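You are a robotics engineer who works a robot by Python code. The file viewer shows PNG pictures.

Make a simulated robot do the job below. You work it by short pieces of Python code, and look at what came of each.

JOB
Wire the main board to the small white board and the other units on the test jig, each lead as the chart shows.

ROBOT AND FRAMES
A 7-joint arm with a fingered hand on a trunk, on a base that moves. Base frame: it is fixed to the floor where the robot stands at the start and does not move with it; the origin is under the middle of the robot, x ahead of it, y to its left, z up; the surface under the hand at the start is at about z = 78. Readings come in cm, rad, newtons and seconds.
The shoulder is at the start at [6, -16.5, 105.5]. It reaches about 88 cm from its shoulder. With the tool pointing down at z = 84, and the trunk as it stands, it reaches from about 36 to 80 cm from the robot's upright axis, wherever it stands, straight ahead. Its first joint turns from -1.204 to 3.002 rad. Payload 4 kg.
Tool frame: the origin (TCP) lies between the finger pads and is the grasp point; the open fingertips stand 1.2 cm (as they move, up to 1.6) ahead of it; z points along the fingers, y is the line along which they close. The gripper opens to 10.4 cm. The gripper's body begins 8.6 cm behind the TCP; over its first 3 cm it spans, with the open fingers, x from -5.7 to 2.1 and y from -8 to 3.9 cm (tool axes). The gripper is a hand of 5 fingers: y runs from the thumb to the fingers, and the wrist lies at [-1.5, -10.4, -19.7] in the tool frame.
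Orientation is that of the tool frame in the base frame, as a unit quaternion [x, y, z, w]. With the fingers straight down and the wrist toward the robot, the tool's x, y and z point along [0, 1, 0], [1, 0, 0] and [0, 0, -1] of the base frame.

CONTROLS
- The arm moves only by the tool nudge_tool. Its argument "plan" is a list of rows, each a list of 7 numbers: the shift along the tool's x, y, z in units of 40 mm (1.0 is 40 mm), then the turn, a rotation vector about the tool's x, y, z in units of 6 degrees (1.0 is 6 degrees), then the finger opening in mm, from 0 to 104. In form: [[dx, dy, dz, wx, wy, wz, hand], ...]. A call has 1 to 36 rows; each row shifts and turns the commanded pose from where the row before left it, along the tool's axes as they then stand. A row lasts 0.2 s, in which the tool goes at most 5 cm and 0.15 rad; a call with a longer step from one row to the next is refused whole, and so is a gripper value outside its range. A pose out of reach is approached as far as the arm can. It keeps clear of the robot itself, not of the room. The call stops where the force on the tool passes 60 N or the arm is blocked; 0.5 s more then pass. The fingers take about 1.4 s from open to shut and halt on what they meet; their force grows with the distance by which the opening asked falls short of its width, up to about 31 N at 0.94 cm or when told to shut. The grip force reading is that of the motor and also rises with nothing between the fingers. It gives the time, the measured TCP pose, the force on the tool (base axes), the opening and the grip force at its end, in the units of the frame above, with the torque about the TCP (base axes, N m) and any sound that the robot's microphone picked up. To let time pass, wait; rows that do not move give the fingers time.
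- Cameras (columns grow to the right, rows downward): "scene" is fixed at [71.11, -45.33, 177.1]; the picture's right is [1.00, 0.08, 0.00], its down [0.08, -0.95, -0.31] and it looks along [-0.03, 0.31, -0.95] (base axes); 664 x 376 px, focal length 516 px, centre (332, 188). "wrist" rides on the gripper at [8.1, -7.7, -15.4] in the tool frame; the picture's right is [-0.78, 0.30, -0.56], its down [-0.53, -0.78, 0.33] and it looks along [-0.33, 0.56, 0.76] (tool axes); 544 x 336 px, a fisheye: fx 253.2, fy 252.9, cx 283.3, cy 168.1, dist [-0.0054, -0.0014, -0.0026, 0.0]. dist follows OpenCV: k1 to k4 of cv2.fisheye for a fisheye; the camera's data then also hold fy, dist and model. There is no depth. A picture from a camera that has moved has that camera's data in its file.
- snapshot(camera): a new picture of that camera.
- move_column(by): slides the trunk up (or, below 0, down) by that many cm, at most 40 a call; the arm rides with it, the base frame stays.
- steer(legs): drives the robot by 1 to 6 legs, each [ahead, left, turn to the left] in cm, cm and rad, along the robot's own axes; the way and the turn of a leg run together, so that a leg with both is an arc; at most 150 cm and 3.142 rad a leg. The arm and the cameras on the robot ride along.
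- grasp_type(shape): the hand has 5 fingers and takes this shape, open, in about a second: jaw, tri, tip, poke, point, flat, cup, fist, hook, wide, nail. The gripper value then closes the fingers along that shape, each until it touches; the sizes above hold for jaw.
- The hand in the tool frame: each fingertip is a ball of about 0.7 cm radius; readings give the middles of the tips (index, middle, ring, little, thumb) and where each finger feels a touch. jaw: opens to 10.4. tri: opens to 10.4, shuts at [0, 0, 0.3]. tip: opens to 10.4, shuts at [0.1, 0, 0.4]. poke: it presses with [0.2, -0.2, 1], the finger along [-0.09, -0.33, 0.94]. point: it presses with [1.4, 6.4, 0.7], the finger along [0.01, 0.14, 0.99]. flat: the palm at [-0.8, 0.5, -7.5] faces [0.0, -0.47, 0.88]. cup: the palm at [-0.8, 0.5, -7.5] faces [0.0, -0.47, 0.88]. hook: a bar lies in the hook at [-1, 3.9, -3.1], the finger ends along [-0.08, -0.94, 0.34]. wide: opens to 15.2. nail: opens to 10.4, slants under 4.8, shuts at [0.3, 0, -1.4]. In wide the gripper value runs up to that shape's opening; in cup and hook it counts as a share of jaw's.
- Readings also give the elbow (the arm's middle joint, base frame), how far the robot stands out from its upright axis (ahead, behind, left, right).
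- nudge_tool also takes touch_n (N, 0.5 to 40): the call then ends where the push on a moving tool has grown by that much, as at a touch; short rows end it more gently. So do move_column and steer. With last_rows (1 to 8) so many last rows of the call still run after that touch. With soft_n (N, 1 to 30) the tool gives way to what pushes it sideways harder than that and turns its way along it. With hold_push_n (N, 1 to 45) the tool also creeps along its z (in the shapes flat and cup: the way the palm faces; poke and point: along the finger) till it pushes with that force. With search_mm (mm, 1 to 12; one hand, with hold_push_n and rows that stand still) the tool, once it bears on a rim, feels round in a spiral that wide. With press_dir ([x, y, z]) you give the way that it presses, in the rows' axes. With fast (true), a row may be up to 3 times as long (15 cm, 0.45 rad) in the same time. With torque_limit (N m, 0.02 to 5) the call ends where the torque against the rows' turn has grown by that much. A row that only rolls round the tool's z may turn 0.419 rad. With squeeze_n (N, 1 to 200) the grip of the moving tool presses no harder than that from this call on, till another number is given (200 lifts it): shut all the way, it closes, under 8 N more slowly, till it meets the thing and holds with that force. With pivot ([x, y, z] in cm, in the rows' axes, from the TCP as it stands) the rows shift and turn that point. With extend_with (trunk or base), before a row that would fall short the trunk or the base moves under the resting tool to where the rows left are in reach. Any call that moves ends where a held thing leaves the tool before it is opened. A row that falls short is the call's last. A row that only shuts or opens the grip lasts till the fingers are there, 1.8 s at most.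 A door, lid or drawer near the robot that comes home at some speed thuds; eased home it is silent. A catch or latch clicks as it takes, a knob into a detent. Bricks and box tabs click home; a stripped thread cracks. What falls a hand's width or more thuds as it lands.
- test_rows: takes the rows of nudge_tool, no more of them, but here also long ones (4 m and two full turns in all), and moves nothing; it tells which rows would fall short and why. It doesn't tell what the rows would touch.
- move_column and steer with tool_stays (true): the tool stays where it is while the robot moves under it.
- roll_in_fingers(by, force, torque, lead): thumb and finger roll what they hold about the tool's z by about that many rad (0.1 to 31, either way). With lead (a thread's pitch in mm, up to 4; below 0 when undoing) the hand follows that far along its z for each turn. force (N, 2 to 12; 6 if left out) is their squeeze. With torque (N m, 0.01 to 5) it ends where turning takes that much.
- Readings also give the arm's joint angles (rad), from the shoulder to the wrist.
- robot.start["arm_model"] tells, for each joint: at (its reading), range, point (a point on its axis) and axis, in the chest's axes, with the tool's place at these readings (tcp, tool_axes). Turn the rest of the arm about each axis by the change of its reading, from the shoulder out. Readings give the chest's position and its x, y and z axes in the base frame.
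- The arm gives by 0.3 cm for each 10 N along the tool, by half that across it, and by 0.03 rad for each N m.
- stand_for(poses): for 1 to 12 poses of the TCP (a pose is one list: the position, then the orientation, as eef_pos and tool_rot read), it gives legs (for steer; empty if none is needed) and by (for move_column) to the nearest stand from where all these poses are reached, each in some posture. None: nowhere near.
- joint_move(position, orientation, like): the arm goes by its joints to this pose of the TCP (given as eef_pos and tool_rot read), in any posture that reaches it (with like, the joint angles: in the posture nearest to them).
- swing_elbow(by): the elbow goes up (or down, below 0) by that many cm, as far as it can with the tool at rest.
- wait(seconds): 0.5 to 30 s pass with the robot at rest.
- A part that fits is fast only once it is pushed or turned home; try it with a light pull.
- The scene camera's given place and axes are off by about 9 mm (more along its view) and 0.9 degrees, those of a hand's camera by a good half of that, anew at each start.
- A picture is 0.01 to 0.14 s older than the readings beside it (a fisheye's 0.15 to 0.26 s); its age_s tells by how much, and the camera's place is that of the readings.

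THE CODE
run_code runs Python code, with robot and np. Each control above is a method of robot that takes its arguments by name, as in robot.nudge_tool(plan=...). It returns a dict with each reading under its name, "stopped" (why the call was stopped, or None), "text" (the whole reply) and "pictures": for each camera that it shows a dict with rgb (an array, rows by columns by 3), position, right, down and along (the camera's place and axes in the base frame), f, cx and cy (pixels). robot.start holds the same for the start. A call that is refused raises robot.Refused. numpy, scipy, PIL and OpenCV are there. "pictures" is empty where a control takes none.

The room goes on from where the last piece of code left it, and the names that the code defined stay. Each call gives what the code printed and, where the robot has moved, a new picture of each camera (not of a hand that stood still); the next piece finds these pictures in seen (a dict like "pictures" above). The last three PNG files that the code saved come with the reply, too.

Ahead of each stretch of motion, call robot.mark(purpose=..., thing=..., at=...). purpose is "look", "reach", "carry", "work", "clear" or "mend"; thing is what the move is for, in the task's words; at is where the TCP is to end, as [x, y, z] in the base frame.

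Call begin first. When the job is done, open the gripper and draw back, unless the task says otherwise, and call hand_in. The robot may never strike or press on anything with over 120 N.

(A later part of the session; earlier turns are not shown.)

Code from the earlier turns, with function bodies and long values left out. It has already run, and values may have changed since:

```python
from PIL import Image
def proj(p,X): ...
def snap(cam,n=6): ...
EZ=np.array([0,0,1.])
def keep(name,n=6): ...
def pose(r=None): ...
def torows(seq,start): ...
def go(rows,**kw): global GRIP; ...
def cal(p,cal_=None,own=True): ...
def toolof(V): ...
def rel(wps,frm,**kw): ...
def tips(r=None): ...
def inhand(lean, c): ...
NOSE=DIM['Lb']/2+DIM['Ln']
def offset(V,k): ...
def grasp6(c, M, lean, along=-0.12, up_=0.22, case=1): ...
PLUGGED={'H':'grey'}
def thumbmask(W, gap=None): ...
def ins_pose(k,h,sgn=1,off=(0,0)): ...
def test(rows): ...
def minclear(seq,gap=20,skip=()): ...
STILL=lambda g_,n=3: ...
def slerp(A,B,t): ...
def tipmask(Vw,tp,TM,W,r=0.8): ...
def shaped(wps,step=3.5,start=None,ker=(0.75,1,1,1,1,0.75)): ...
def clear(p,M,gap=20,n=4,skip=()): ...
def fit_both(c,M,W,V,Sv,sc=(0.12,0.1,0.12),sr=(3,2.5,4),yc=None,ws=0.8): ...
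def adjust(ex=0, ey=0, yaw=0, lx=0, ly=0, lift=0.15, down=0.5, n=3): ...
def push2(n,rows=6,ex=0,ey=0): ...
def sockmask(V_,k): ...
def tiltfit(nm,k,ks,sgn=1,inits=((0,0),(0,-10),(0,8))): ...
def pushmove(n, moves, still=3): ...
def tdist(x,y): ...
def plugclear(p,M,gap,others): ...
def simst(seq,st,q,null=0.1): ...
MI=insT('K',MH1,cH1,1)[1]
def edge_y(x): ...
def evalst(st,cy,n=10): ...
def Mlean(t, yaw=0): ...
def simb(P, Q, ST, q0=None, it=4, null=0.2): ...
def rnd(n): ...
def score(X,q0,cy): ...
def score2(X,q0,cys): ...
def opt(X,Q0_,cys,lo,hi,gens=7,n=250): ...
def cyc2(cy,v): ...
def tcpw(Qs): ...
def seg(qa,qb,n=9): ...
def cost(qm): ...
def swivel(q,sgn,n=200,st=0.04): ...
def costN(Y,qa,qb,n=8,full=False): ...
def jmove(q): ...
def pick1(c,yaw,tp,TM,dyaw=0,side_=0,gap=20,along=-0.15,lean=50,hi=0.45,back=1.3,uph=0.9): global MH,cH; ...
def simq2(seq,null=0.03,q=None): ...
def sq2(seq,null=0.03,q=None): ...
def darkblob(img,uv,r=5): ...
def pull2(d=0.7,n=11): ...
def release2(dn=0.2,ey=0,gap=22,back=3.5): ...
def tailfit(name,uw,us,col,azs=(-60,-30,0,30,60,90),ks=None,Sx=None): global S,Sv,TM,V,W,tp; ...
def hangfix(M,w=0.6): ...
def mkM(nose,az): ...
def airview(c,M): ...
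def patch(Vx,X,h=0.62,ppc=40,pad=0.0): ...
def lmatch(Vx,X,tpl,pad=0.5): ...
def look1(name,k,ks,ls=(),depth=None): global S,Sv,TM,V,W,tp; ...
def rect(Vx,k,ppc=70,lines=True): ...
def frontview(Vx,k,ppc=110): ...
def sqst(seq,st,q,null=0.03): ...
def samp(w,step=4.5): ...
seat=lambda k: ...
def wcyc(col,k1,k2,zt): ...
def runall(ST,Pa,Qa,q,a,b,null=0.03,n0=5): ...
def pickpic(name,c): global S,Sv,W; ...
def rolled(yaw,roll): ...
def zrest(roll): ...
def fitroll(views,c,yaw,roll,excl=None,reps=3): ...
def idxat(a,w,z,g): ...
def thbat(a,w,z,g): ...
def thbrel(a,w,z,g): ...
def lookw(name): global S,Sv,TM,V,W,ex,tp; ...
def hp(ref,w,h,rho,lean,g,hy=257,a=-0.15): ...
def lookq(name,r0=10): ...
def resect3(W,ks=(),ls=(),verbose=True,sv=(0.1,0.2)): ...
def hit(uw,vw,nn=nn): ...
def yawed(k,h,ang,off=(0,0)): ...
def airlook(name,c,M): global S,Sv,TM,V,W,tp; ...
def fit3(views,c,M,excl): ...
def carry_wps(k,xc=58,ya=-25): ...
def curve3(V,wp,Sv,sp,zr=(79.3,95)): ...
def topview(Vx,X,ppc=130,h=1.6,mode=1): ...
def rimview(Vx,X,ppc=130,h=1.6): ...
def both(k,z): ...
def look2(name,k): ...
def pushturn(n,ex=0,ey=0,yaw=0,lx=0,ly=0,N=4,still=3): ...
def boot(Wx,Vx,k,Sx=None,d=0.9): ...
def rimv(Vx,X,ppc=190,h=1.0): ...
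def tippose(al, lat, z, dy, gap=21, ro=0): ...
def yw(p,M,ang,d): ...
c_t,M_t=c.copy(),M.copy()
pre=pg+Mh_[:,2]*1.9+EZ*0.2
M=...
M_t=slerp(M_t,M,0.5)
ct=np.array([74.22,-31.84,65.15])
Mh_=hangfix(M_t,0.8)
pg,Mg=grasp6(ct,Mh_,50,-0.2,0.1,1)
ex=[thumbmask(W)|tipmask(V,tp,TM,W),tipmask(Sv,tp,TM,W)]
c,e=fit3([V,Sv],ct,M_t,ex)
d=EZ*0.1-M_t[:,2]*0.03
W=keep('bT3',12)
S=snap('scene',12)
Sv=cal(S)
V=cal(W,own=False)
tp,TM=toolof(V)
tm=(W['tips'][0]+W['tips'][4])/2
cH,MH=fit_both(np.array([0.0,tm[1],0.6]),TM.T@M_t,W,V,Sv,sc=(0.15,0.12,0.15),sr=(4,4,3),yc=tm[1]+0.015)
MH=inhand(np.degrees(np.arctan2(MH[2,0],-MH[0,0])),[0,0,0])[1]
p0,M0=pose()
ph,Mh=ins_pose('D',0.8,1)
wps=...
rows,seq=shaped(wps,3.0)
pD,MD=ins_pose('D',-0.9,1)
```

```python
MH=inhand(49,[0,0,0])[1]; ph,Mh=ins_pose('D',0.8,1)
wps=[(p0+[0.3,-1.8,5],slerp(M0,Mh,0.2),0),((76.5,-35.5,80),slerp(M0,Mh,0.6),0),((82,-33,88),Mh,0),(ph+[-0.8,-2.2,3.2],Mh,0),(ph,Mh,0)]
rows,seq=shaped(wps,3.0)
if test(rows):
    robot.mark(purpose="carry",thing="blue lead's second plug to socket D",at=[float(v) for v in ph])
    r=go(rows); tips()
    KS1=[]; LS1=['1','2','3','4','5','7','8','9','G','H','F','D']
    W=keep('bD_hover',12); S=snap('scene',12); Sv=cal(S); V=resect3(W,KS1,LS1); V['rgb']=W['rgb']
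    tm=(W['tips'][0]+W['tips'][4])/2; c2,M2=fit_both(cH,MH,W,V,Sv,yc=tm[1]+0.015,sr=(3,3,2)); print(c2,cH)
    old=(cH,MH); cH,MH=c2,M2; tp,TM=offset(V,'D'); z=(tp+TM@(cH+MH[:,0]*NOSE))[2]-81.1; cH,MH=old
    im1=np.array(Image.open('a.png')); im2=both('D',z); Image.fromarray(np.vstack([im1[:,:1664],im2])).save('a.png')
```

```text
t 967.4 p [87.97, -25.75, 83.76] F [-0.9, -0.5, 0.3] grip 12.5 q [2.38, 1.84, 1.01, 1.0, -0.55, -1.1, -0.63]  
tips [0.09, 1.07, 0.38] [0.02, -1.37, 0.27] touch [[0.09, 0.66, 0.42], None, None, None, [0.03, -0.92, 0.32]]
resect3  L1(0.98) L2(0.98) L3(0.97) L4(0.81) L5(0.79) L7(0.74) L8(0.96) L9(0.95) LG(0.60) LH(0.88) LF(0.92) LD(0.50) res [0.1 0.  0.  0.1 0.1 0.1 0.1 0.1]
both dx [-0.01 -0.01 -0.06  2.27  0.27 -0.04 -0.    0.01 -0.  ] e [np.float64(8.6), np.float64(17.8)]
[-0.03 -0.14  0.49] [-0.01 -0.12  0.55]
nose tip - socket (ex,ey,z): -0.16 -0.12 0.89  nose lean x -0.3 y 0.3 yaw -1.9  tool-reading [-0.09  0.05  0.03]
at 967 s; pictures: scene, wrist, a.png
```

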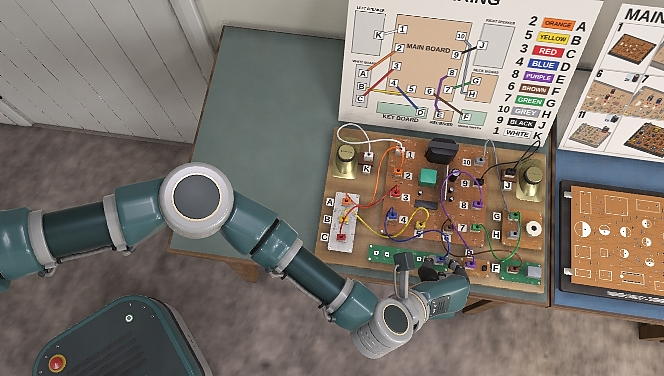

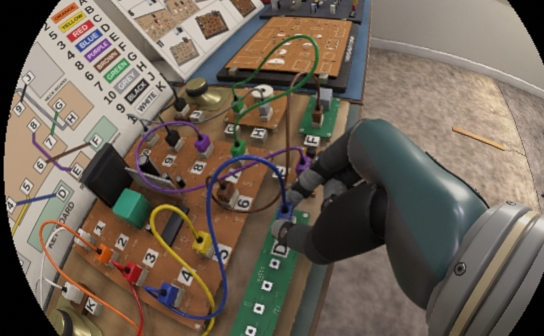

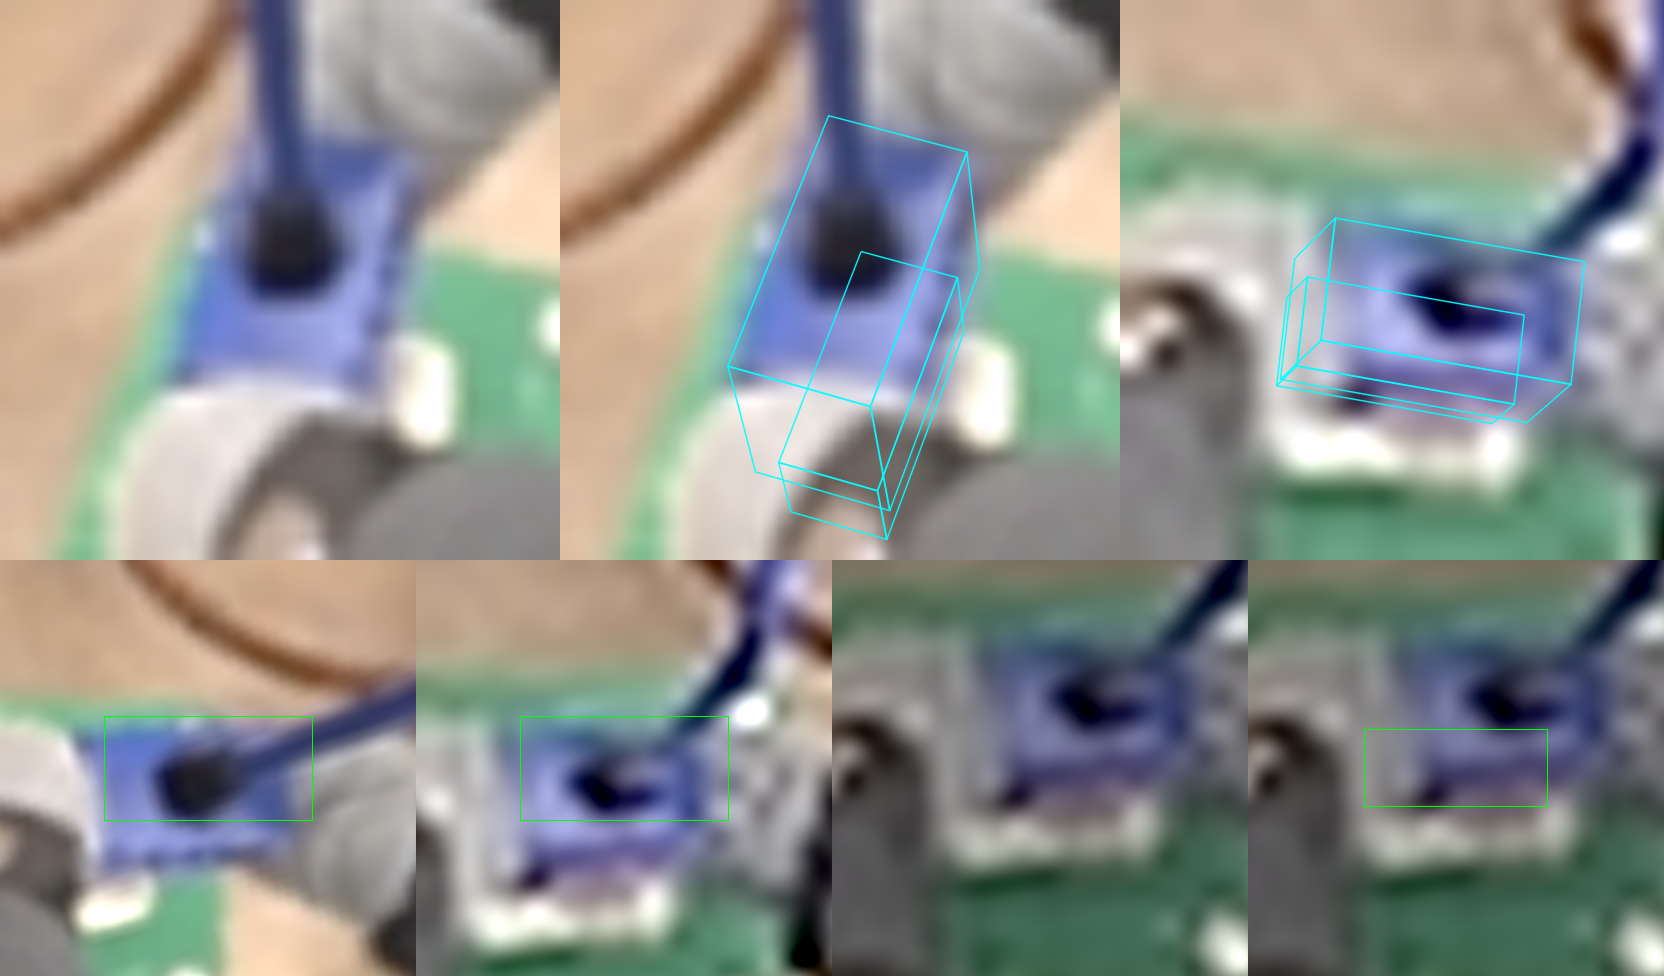

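```python
cH=c2; MH=slerp(MH,M2,0.5); tp,TM=offset(V,'D'); p,M=ins_pose('D',-0.8,1); print(clear(p,M,16,3,skip=('SD',)))
robot.mark(purpose="carry",thing="blue lead's second plug into socket D",at=[float(v) for v in p])
r=adjust(ex=0.19,ey=0.10,lx=1.5,yaw=0.5,lift=-0.45,down=1.5,n=3); look2('bD_low','D'); zr=pose()[0][2]-((tp+TM@(cH+MH[:,0]*NOSE))[2]-81.1)
```

```text
nose tip - socket (ex,ey,z): -0.16 -0.12 0.89  nose lean x -0.3 y 0.2 yaw -0.8  tool-reading [-0.09  0.05  0.03]
[(0.49, 'keyb', 'nail'), (1.37, 'btn4', 'thbtip'), (1.8, 'PE', 'idx')]
t 970.4 p [88.11, -25.58, 82.79] F [-0.2, 0.4, 1.5] grip 12.5 q [2.39, 1.86, 1.02, 0.97, -0.51, -1.08, -0.69]  STOP stopped in row 13: the force on the tool changed by as much 
nose moved ex 0.18 ey 0.18 z -0.97
nose tip - socket (ex,ey,z): 0.14 -0.01 -0.11  nose lean x 1.4 y 0.4 yaw -0.3  tool-reading [ 0.03 -0.03 -0.01]
tips [0.09, 1.07, 0.38] [0.13, -1.31, 0.32] touch [[0.1, 0.74, 0.42], None, None, None, [0.14, -0.83, 0.37]]
at 970 s; pictures: scene, wrist, a.png
```

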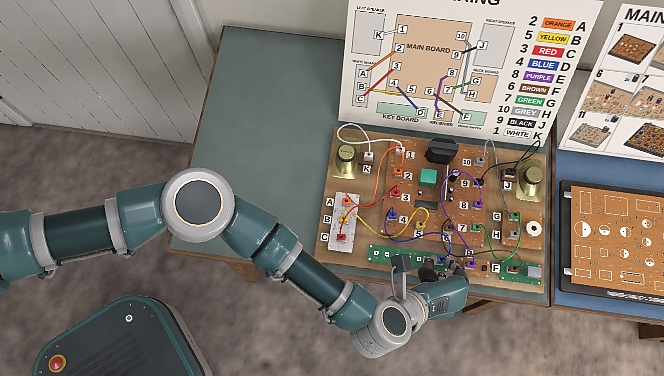

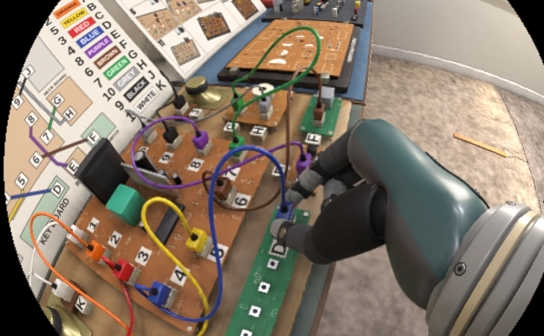

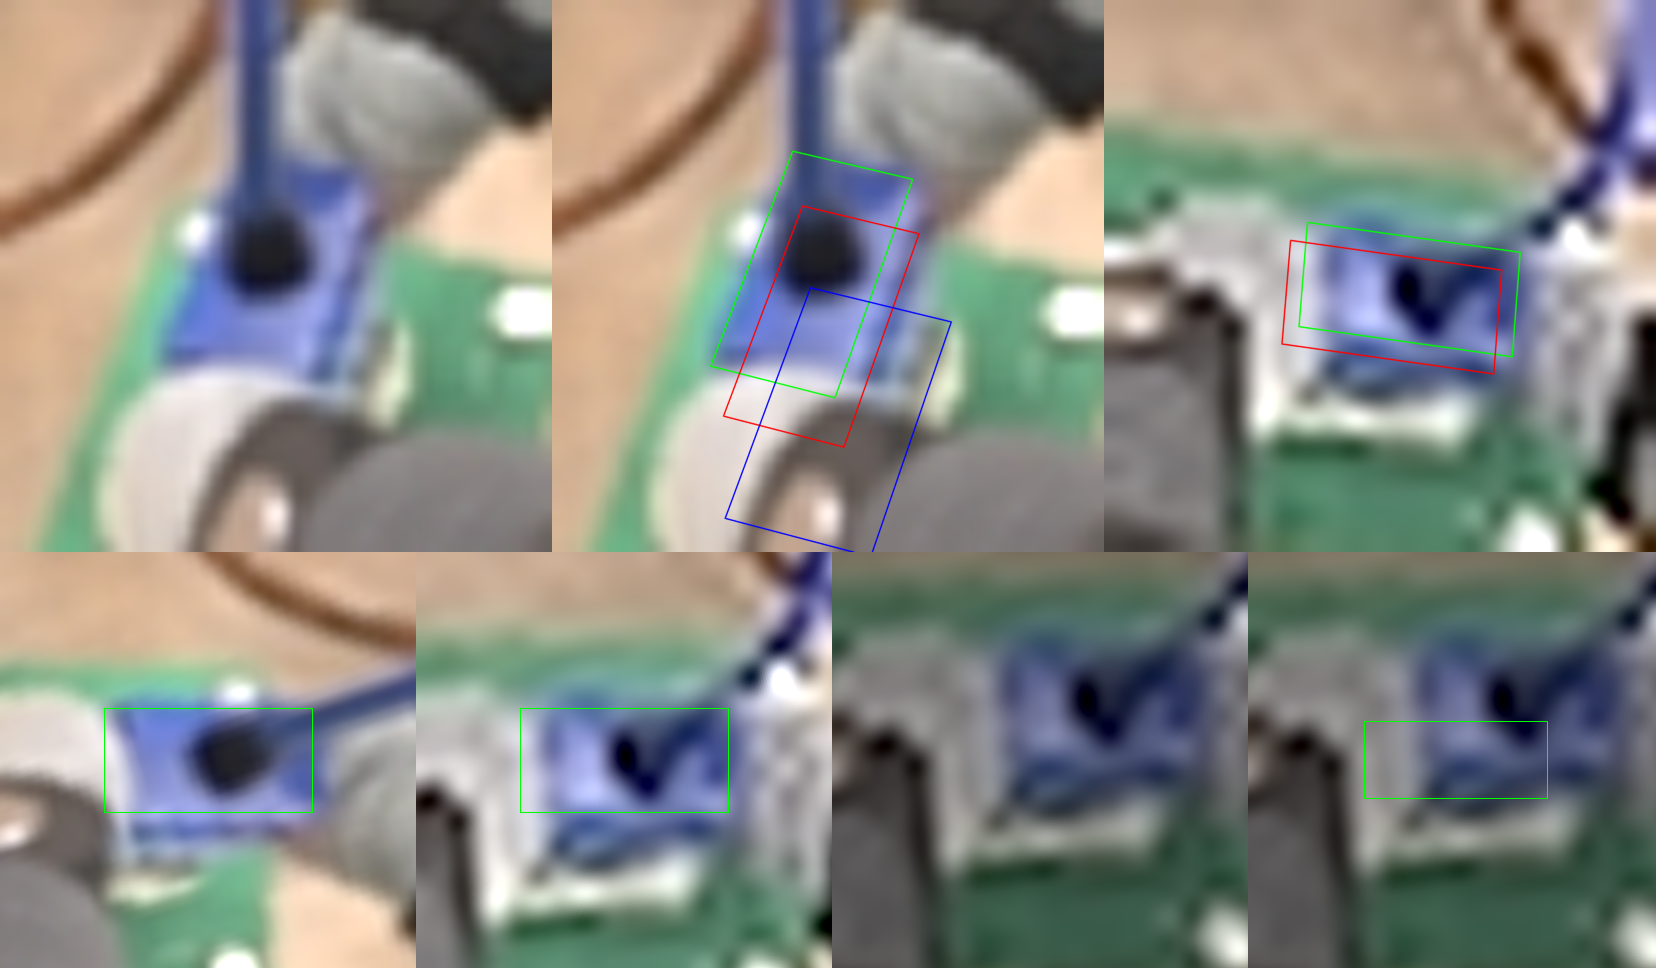

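```python
import inspect
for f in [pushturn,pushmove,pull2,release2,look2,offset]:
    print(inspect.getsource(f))
print(offset())
```

```text
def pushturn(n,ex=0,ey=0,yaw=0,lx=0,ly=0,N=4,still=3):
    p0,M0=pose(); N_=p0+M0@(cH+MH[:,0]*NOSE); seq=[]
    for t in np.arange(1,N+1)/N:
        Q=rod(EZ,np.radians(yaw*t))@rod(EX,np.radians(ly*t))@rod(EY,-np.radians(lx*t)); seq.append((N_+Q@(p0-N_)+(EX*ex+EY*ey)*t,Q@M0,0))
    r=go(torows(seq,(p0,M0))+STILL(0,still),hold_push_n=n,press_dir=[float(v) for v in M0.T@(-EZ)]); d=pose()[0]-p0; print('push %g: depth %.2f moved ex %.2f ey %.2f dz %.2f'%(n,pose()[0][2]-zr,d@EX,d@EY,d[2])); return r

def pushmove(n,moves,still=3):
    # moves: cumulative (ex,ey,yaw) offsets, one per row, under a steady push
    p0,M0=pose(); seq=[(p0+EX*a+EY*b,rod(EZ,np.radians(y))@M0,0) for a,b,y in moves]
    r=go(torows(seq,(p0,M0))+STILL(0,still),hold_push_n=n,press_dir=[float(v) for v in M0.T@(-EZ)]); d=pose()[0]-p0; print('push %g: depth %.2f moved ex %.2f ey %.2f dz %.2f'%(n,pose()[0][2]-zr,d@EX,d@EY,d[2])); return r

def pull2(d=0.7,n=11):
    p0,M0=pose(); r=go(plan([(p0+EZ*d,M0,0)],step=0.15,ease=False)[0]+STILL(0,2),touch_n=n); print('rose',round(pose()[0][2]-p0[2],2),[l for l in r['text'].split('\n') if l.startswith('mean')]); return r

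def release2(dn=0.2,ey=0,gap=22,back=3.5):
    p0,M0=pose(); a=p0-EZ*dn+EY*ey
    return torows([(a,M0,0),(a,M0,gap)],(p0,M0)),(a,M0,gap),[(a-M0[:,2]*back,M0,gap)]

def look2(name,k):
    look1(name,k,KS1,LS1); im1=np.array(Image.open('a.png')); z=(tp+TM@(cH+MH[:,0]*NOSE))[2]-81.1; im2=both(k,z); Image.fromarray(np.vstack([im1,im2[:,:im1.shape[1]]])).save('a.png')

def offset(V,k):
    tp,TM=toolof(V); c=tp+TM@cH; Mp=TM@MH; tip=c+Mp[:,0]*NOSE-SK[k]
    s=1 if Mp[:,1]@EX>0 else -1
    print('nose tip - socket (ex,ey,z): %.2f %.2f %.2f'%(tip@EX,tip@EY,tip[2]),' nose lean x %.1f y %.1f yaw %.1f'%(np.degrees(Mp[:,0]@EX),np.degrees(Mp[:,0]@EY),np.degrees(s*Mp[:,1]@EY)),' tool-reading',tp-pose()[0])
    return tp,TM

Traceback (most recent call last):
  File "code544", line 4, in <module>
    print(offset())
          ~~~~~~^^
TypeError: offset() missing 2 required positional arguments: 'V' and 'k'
at 970 s; pictures: none, as the robot has not moved
```

```python
robot.mark(purpose="work", thing="blue lead's plug into socket D", at=[88.03,-25.6,81.9])
r=pushturn(3,ex=-0.08,ey=-0.03,N=3,still=4)
print(r['text'][:900])
look2('bD_p3','D')
```

```text
t 972.0 p [87.95, -25.52, 82.57] F [0.8, 0.1, 2.9] grip 12.2 q [2.4, 1.86, 1.02, 0.98, -0.5, -1.08, -0.69]  
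push 3: depth -0.33 moved ex -0.16 ey 0.05 dz -0.22
t: 972.0
eef_pos: [87.95, -25.52, 82.57]
tool_rot: [0.672, 0.651, 0.263, -0.235]
wrist_force: [0.8, 0.1, 2.9]
mean force: [0.74, -0.05, 2.68]
wrist_torque: [0.0, -0.01, 0.0]
finger_gap: 1.05
grip_force: 12.2
shape: tip
fingertips: [[0.09, 1.07, 0.38], [-0.77, -0.23, -5.81], [-2.45, -0.34, -6.56], [-3.67, -0.63, -7.08], [0.13, -1.31, 0.32]]
touch: [[0.09, 0.71, 0.44], -, -, -, [0.05, -0.86, 0.32]]
joint angles: [2.395, 1.857, 1.021, 0.977, -0.504, -1.082, -0.693]
elbow: [48.85, -25.86, 106.68]
joints allow a turn about the tool's z of: [1.222, -0.698]
trunk travel left (down, up): [-63.9, 27.1]
robot x, y, heading: [9.44, -54.21, 2.247]
stands out: [24.0, 35.8, 24.0, 81.5]
chest position: [10.0, -53.94, 114.43]
chest axes: [[-0.6227, 0.7825, 0.0014], [-0.7825, -0.6227, 0.0044], [0.0044, 0.0016, 1.0]]
nose tip - socket (ex,ey,z): 0.08 -0.04 -0.17  nose lean x 1.6 y 0.5 yaw -0.4  tool-reading [ 0.12 -0.12  0.15]
tips [0.09, 1.07, 0.38] [0.13, -1.31, 0.32] touch [[0.09, 0.71, 0.44], None, None, None, [0.05, -0.86, 0.32]]
at 972 s; pictures: scene, wrist, a.png
```

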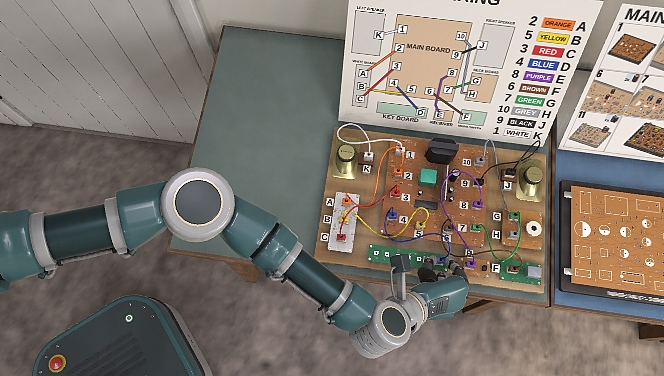

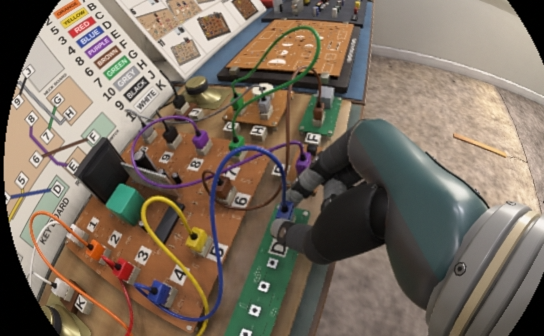

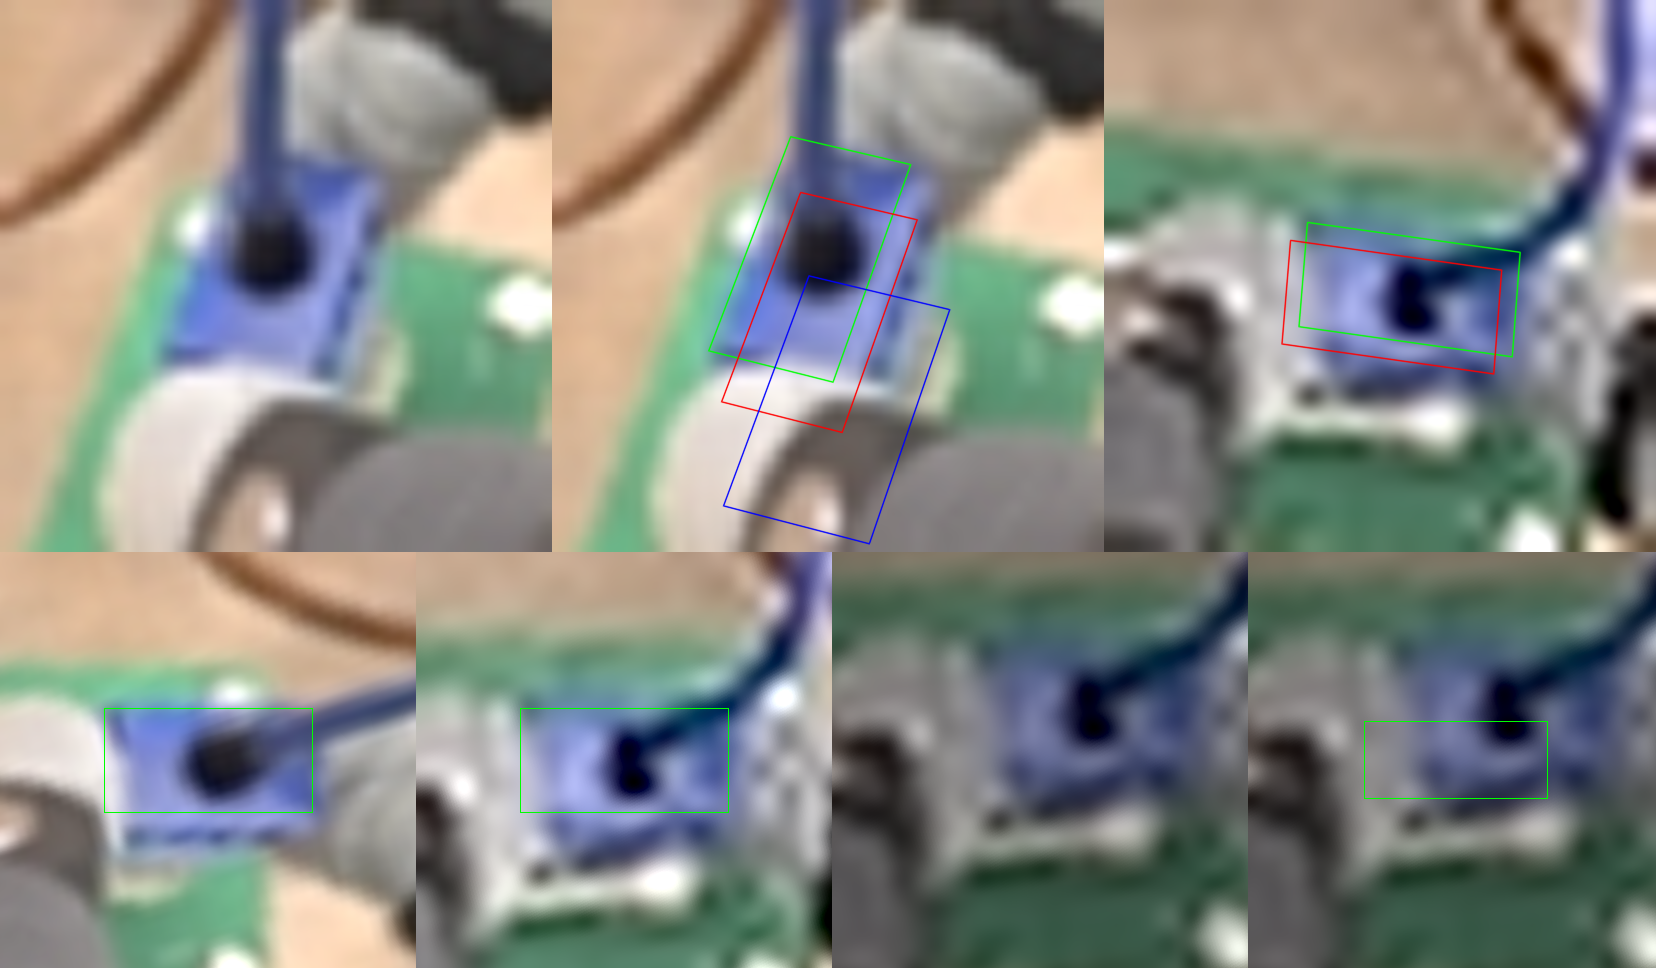

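```python
r=pushturn(5,ex=0.02,ey=0,N=1,still=4)
print([l for l in r['text'].split('\n') if l.startswith(('mean','heard','sound'))])
look2('bD_p5','D')
```

```text
t 973.2 p [88.04, -25.65, 82.68] F [0.9, -1.1, 4.3] grip 12.6 q [2.4, 1.86, 1.02, 0.97, -0.5, -1.08, -0.69]  
push 5: depth -0.22 moved ex 0.10 ey -0.12 dz 0.11
['mean force: [0.87, -0.61, 4.73]']
nose tip - socket (ex,ey,z): 0.08 -0.04 -0.23  nose lean x 1.5 y 0.5 yaw -0.3  tool-reading [ 0.02  0.01 -0.01]
tips [0.09, 1.07, 0.38] [0.13, -1.31, 0.32] touch [[0.11, 0.69, 0.46], None, None, None, [0.17, -0.91, 0.3]]
at 973 s; pictures: scene, wrist, a.png
```

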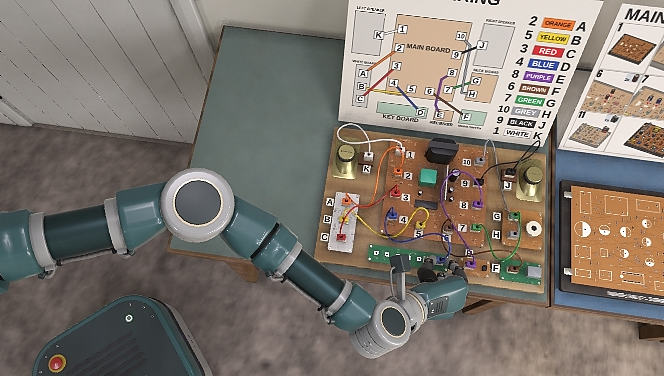

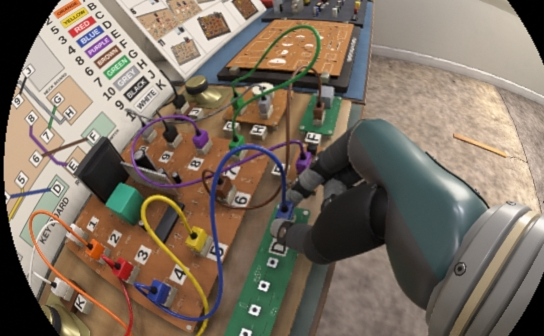

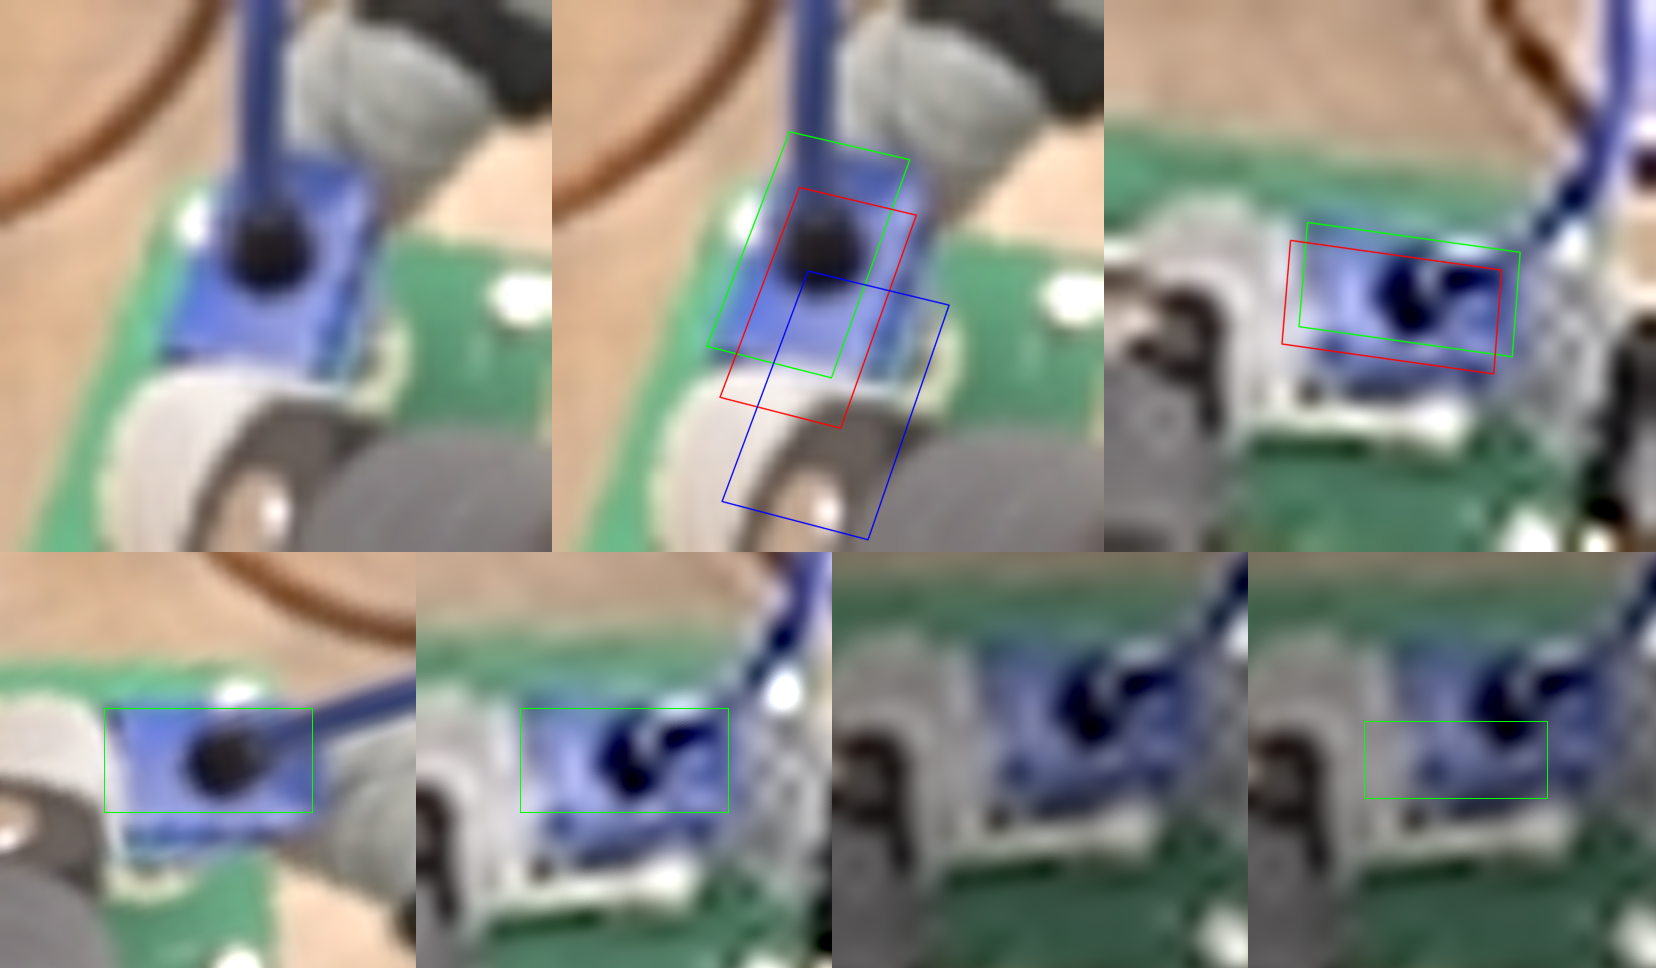

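```python
r=pushturn(7.5,ex=0.02,ey=-0.01,N=1,still=4)
print([l for l in r['text'].split('\n') if l.startswith(('mean','heard','sound'))])
look2('bD_p7','D')
```

```text
t 974.7 p [88.05, -25.75, 82.46] F [-0.6, 0.0, 6.5] grip 11.9 q [2.4, 1.87, 1.02, 0.96, -0.5, -1.08, -0.69]  
push 7.5: depth -0.44 moved ex 0.02 ey -0.10 dz -0.22
['mean force: [-0.38, -0.06, 6.1]']
nose tip - socket (ex,ey,z): 0.07 -0.03 -0.36  nose lean x 1.6 y 0.6 yaw -0.3  tool-reading [0.01 0.12 0.07]
tips [0.09, 1.07, 0.38] [0.13, -1.31, 0.32] touch [[0.08, 0.64, 0.36], None, None, None, [0.11, -0.85, 0.32]]
at 975 s; pictures: scene, wrist, a.png
```

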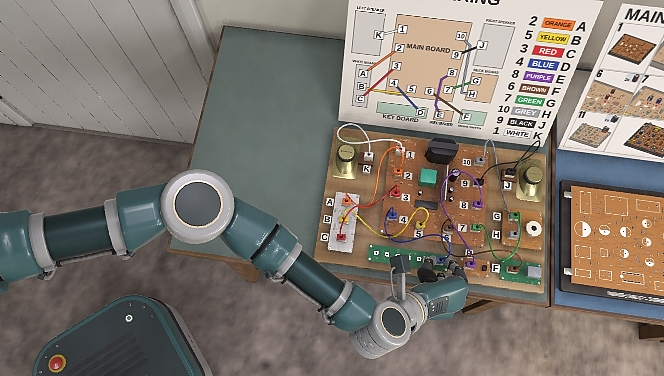

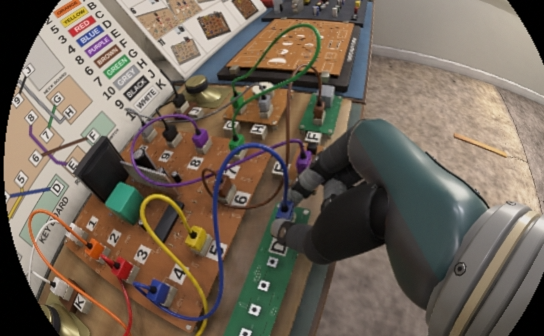

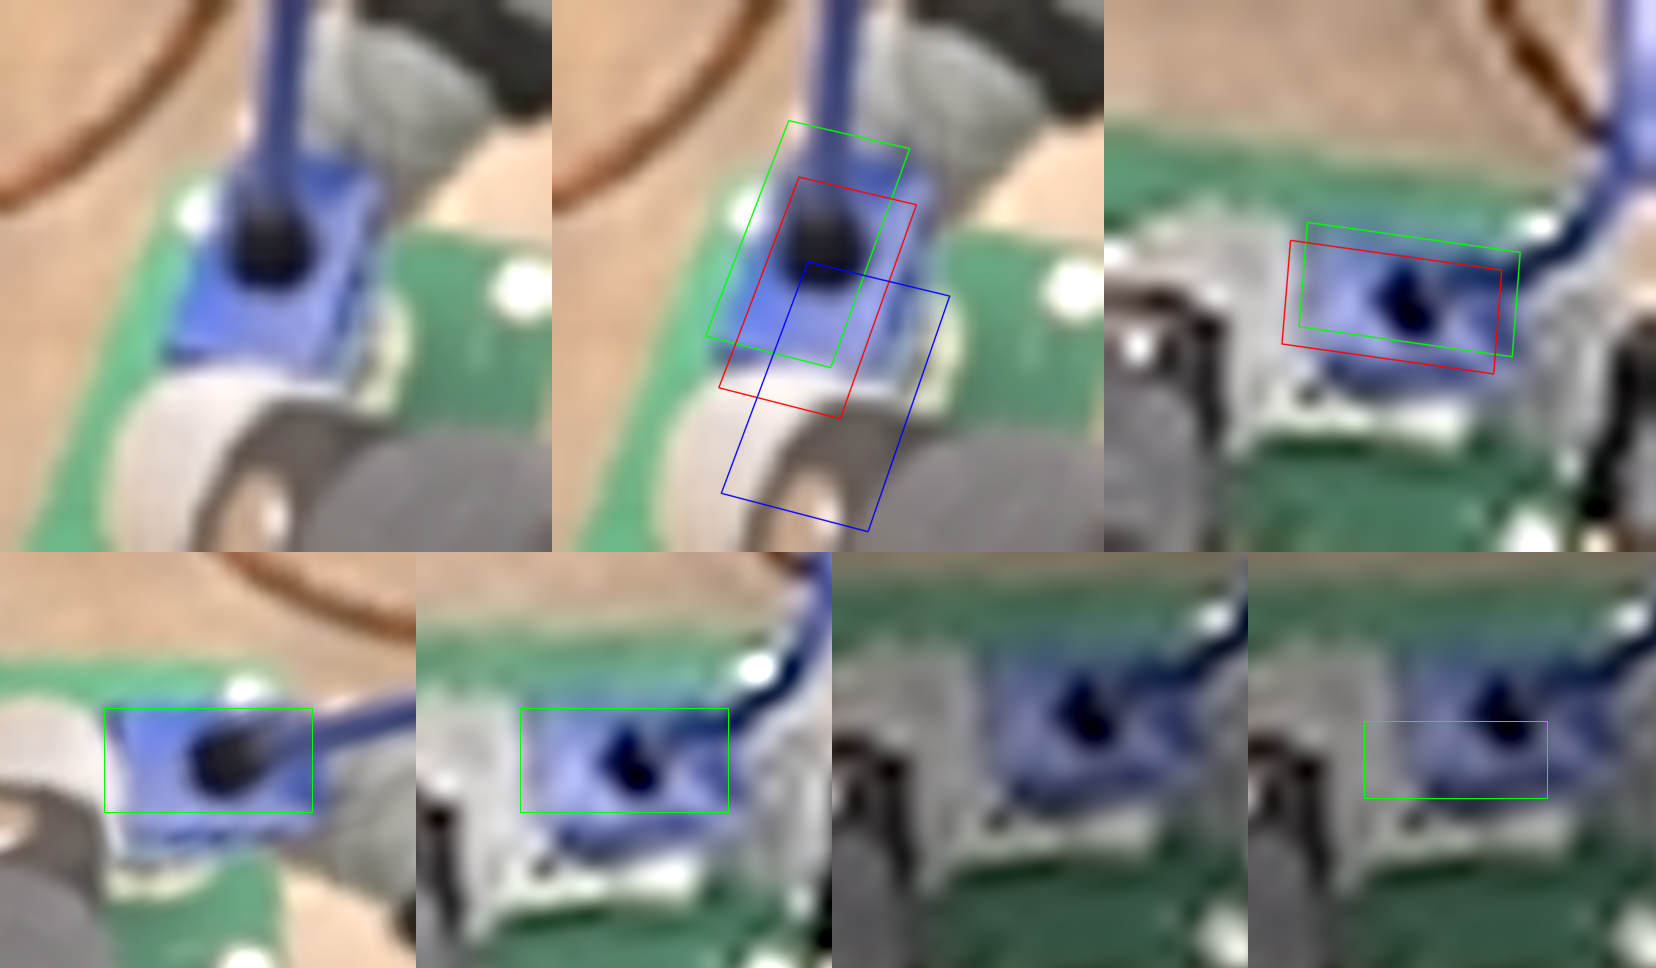

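```python
r=pushmove(12,[(0,0,0)],5)
print([l for l in r['text'].split('\n') if l.startswith(('mean','heard','sound'))])
look2('bD_p12','D')
```

```text
t 976.4 p [88.0, -25.71, 82.1] F [-0.6, -0.7, 8.6] grip 12.4 q [2.4, 1.87, 1.02, 0.95, -0.5, -1.07, -0.7] ['heard: snap'] 
push 12: depth -0.80 moved ex -0.05 ey 0.04 dz -0.36
['mean force: [-0.46, -0.72, 7.92]', 'heard: snap']
nose tip - socket (ex,ey,z): 0.07 -0.02 -0.83  nose lean x 1.7 y 0.6 yaw -0.3  tool-reading [ 0.05  0.09 -0.04]
tips [0.09, 1.07, 0.38] [0.13, -1.31, 0.32] touch [[0.09, 0.69, 0.45], None, None, None, [0.11, -0.89, 0.33]]
at 976 s; pictures: scene, wrist, a.png
```

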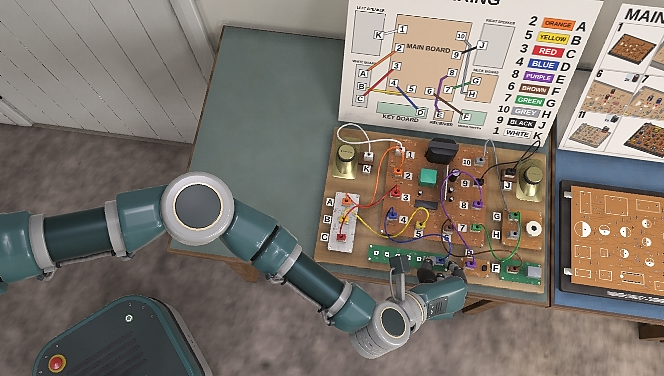

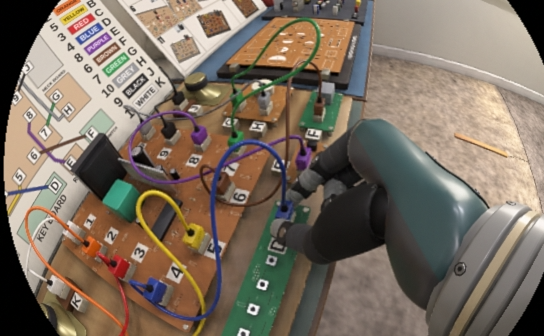

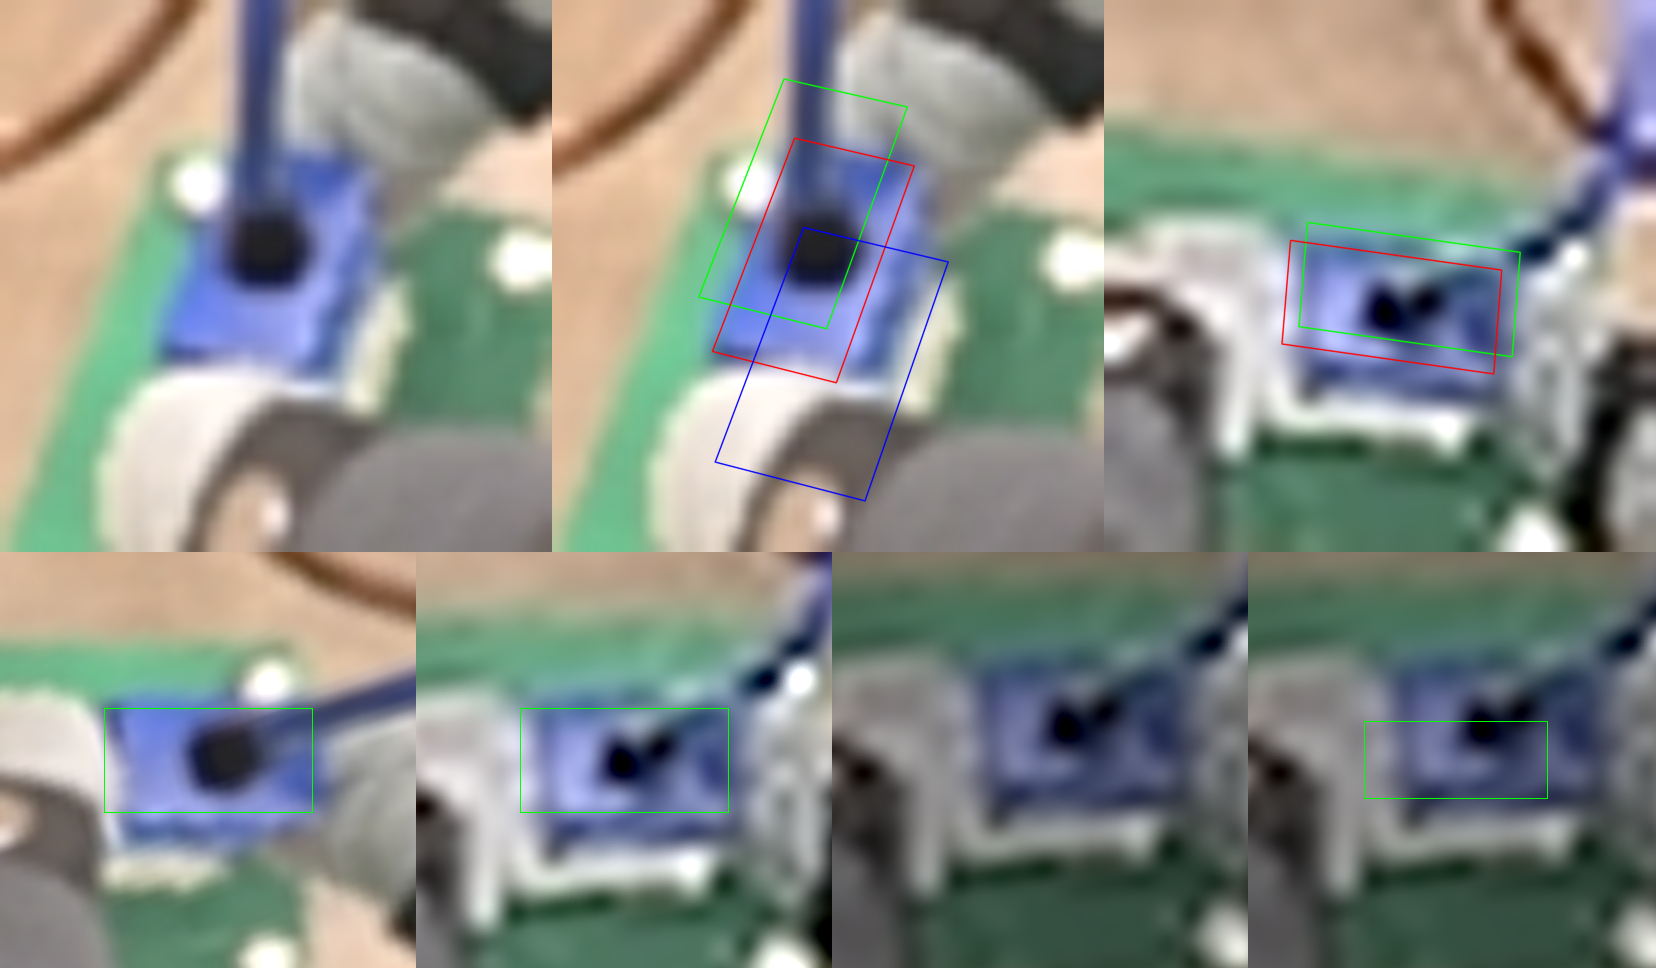

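```python
r=pushmove(12.5,[(0,0,0)],3)
print([l for l in r['text'].split('\n') if l.startswith(('mean','heard','sound'))])
r=pull2(1.1,16)
look2('bD_pull','D')
```

```text
t 977.4 p [87.98, -25.65, 81.83] F [-0.9, -0.7, 13.3] grip 12.2 q [2.4, 1.88, 1.03, 0.94, -0.49, -1.06, -0.7]  
push 12.5: depth -1.07 moved ex -0.02 ey 0.06 dz -0.27
['mean force: [-1.29, -0.48, 10.87]']
t 979.6 p [87.93, -25.69, 82.26] F [0.3, 1.1, -3.8] grip 12.2 q [2.4, 1.86, 1.02, 0.97, -0.51, -1.08, -0.69]  
rose 0.43 ['mean force: [0.15, 1.04, -3.89]']
nose tip - socket (ex,ey,z): -0.01 0.01 -0.64  nose lean x 1.3 y 0.1 yaw -0.3  tool-reading [ 0.06  0.12 -0.  ]
tips [0.09, 1.07, 0.38] [-0.12, -1.36, 0.38] touch [[0.12, 0.72, 0.39], None, None, None, [-0.09, -0.89, 0.24]]
at 980 s; pictures: scene, wrist, a.png
```

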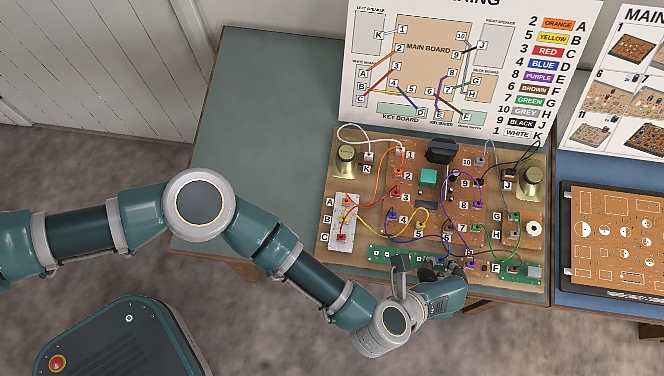

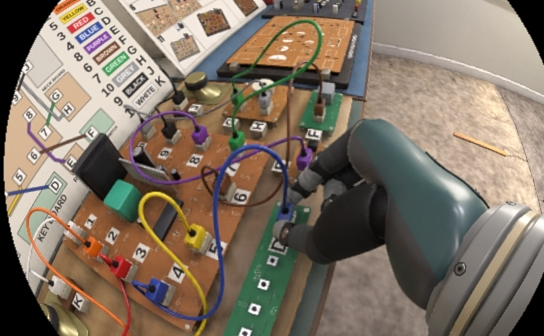

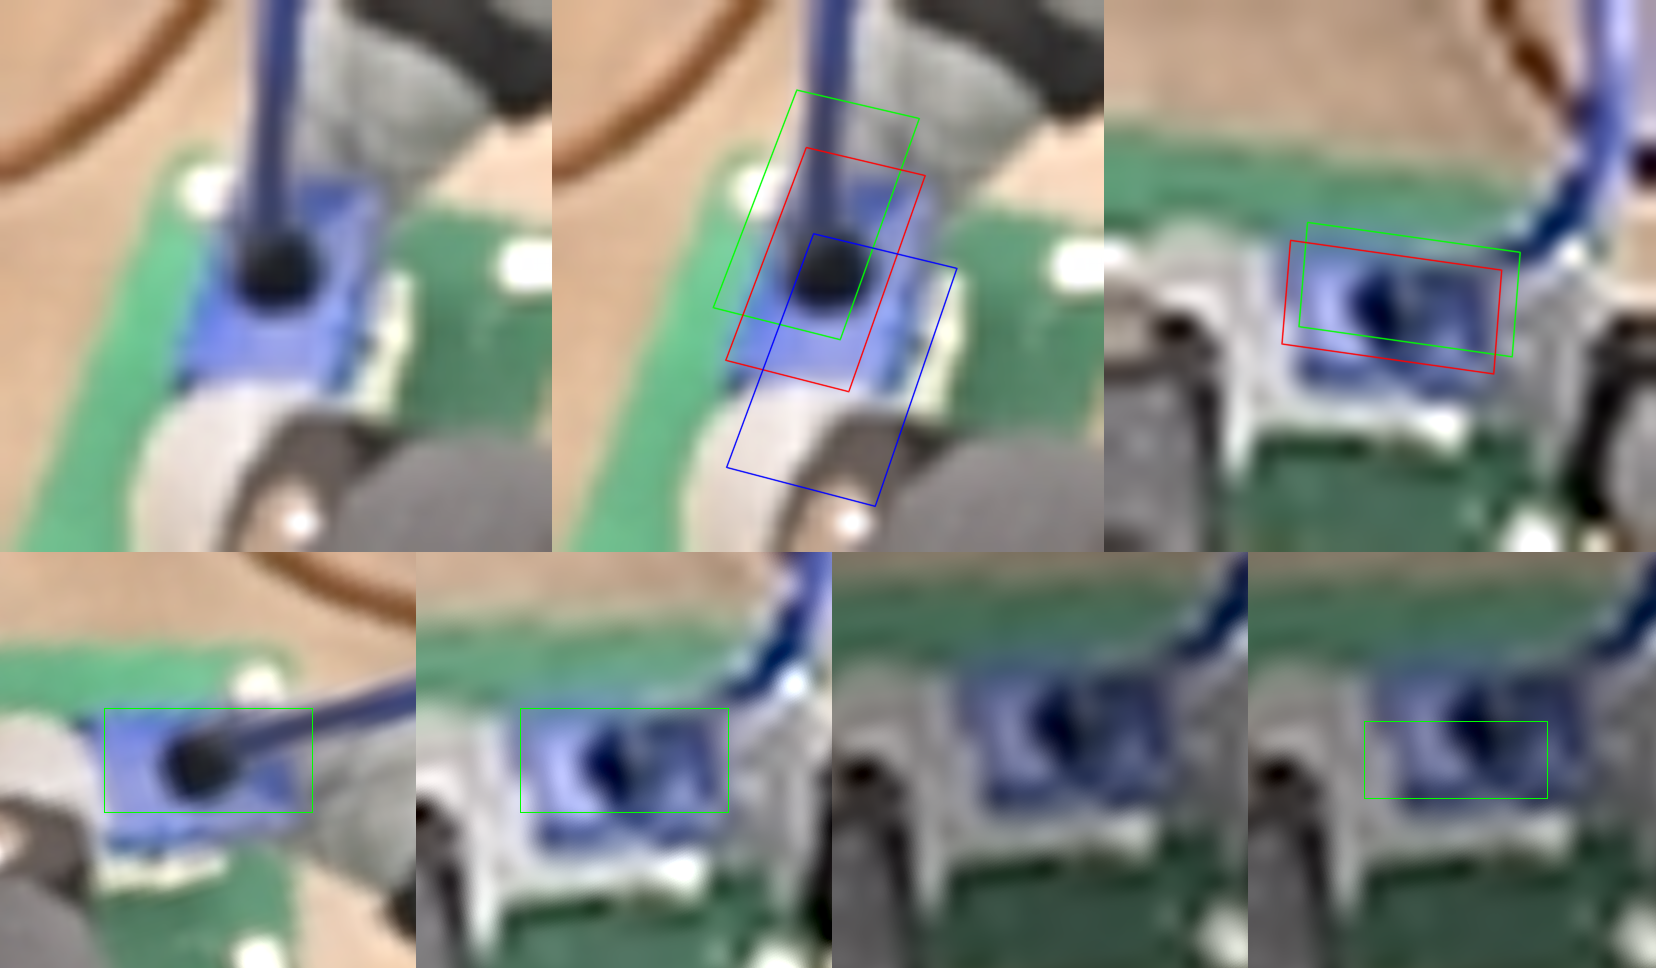

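```python
PLUGGED['D']='blue'
print(PLUGGED, MI, pose())
```

```text
{'H': 'grey', '10': 'grey', '9': 'black', 'J': 'black', '8': 'purple', 'E': 'purple', 'G': 'green', '7': 'green', '6': 'brown', 'F': 'brown', 'K': 'white', '1': 'white', 'A': 'orange', '2': 'orange', 'B': 'yellow', '5': 'yellow', '3': 'red', 'C': 'red', '4': 'blue', 'D': 'blue'} [[ 0.04  1.    0.04]
 [ 0.76 -0.06  0.64]
 [ 0.64  0.   -0.77]] (array([ 87.93, -25.69,  82.26]), array([[ 0.02,  1.  ,  0.04],
       [ 0.76, -0.04,  0.65],
       [ 0.65,  0.02, -0.76]]))
at 980 s; pictures: none, as the robot has not moved
```

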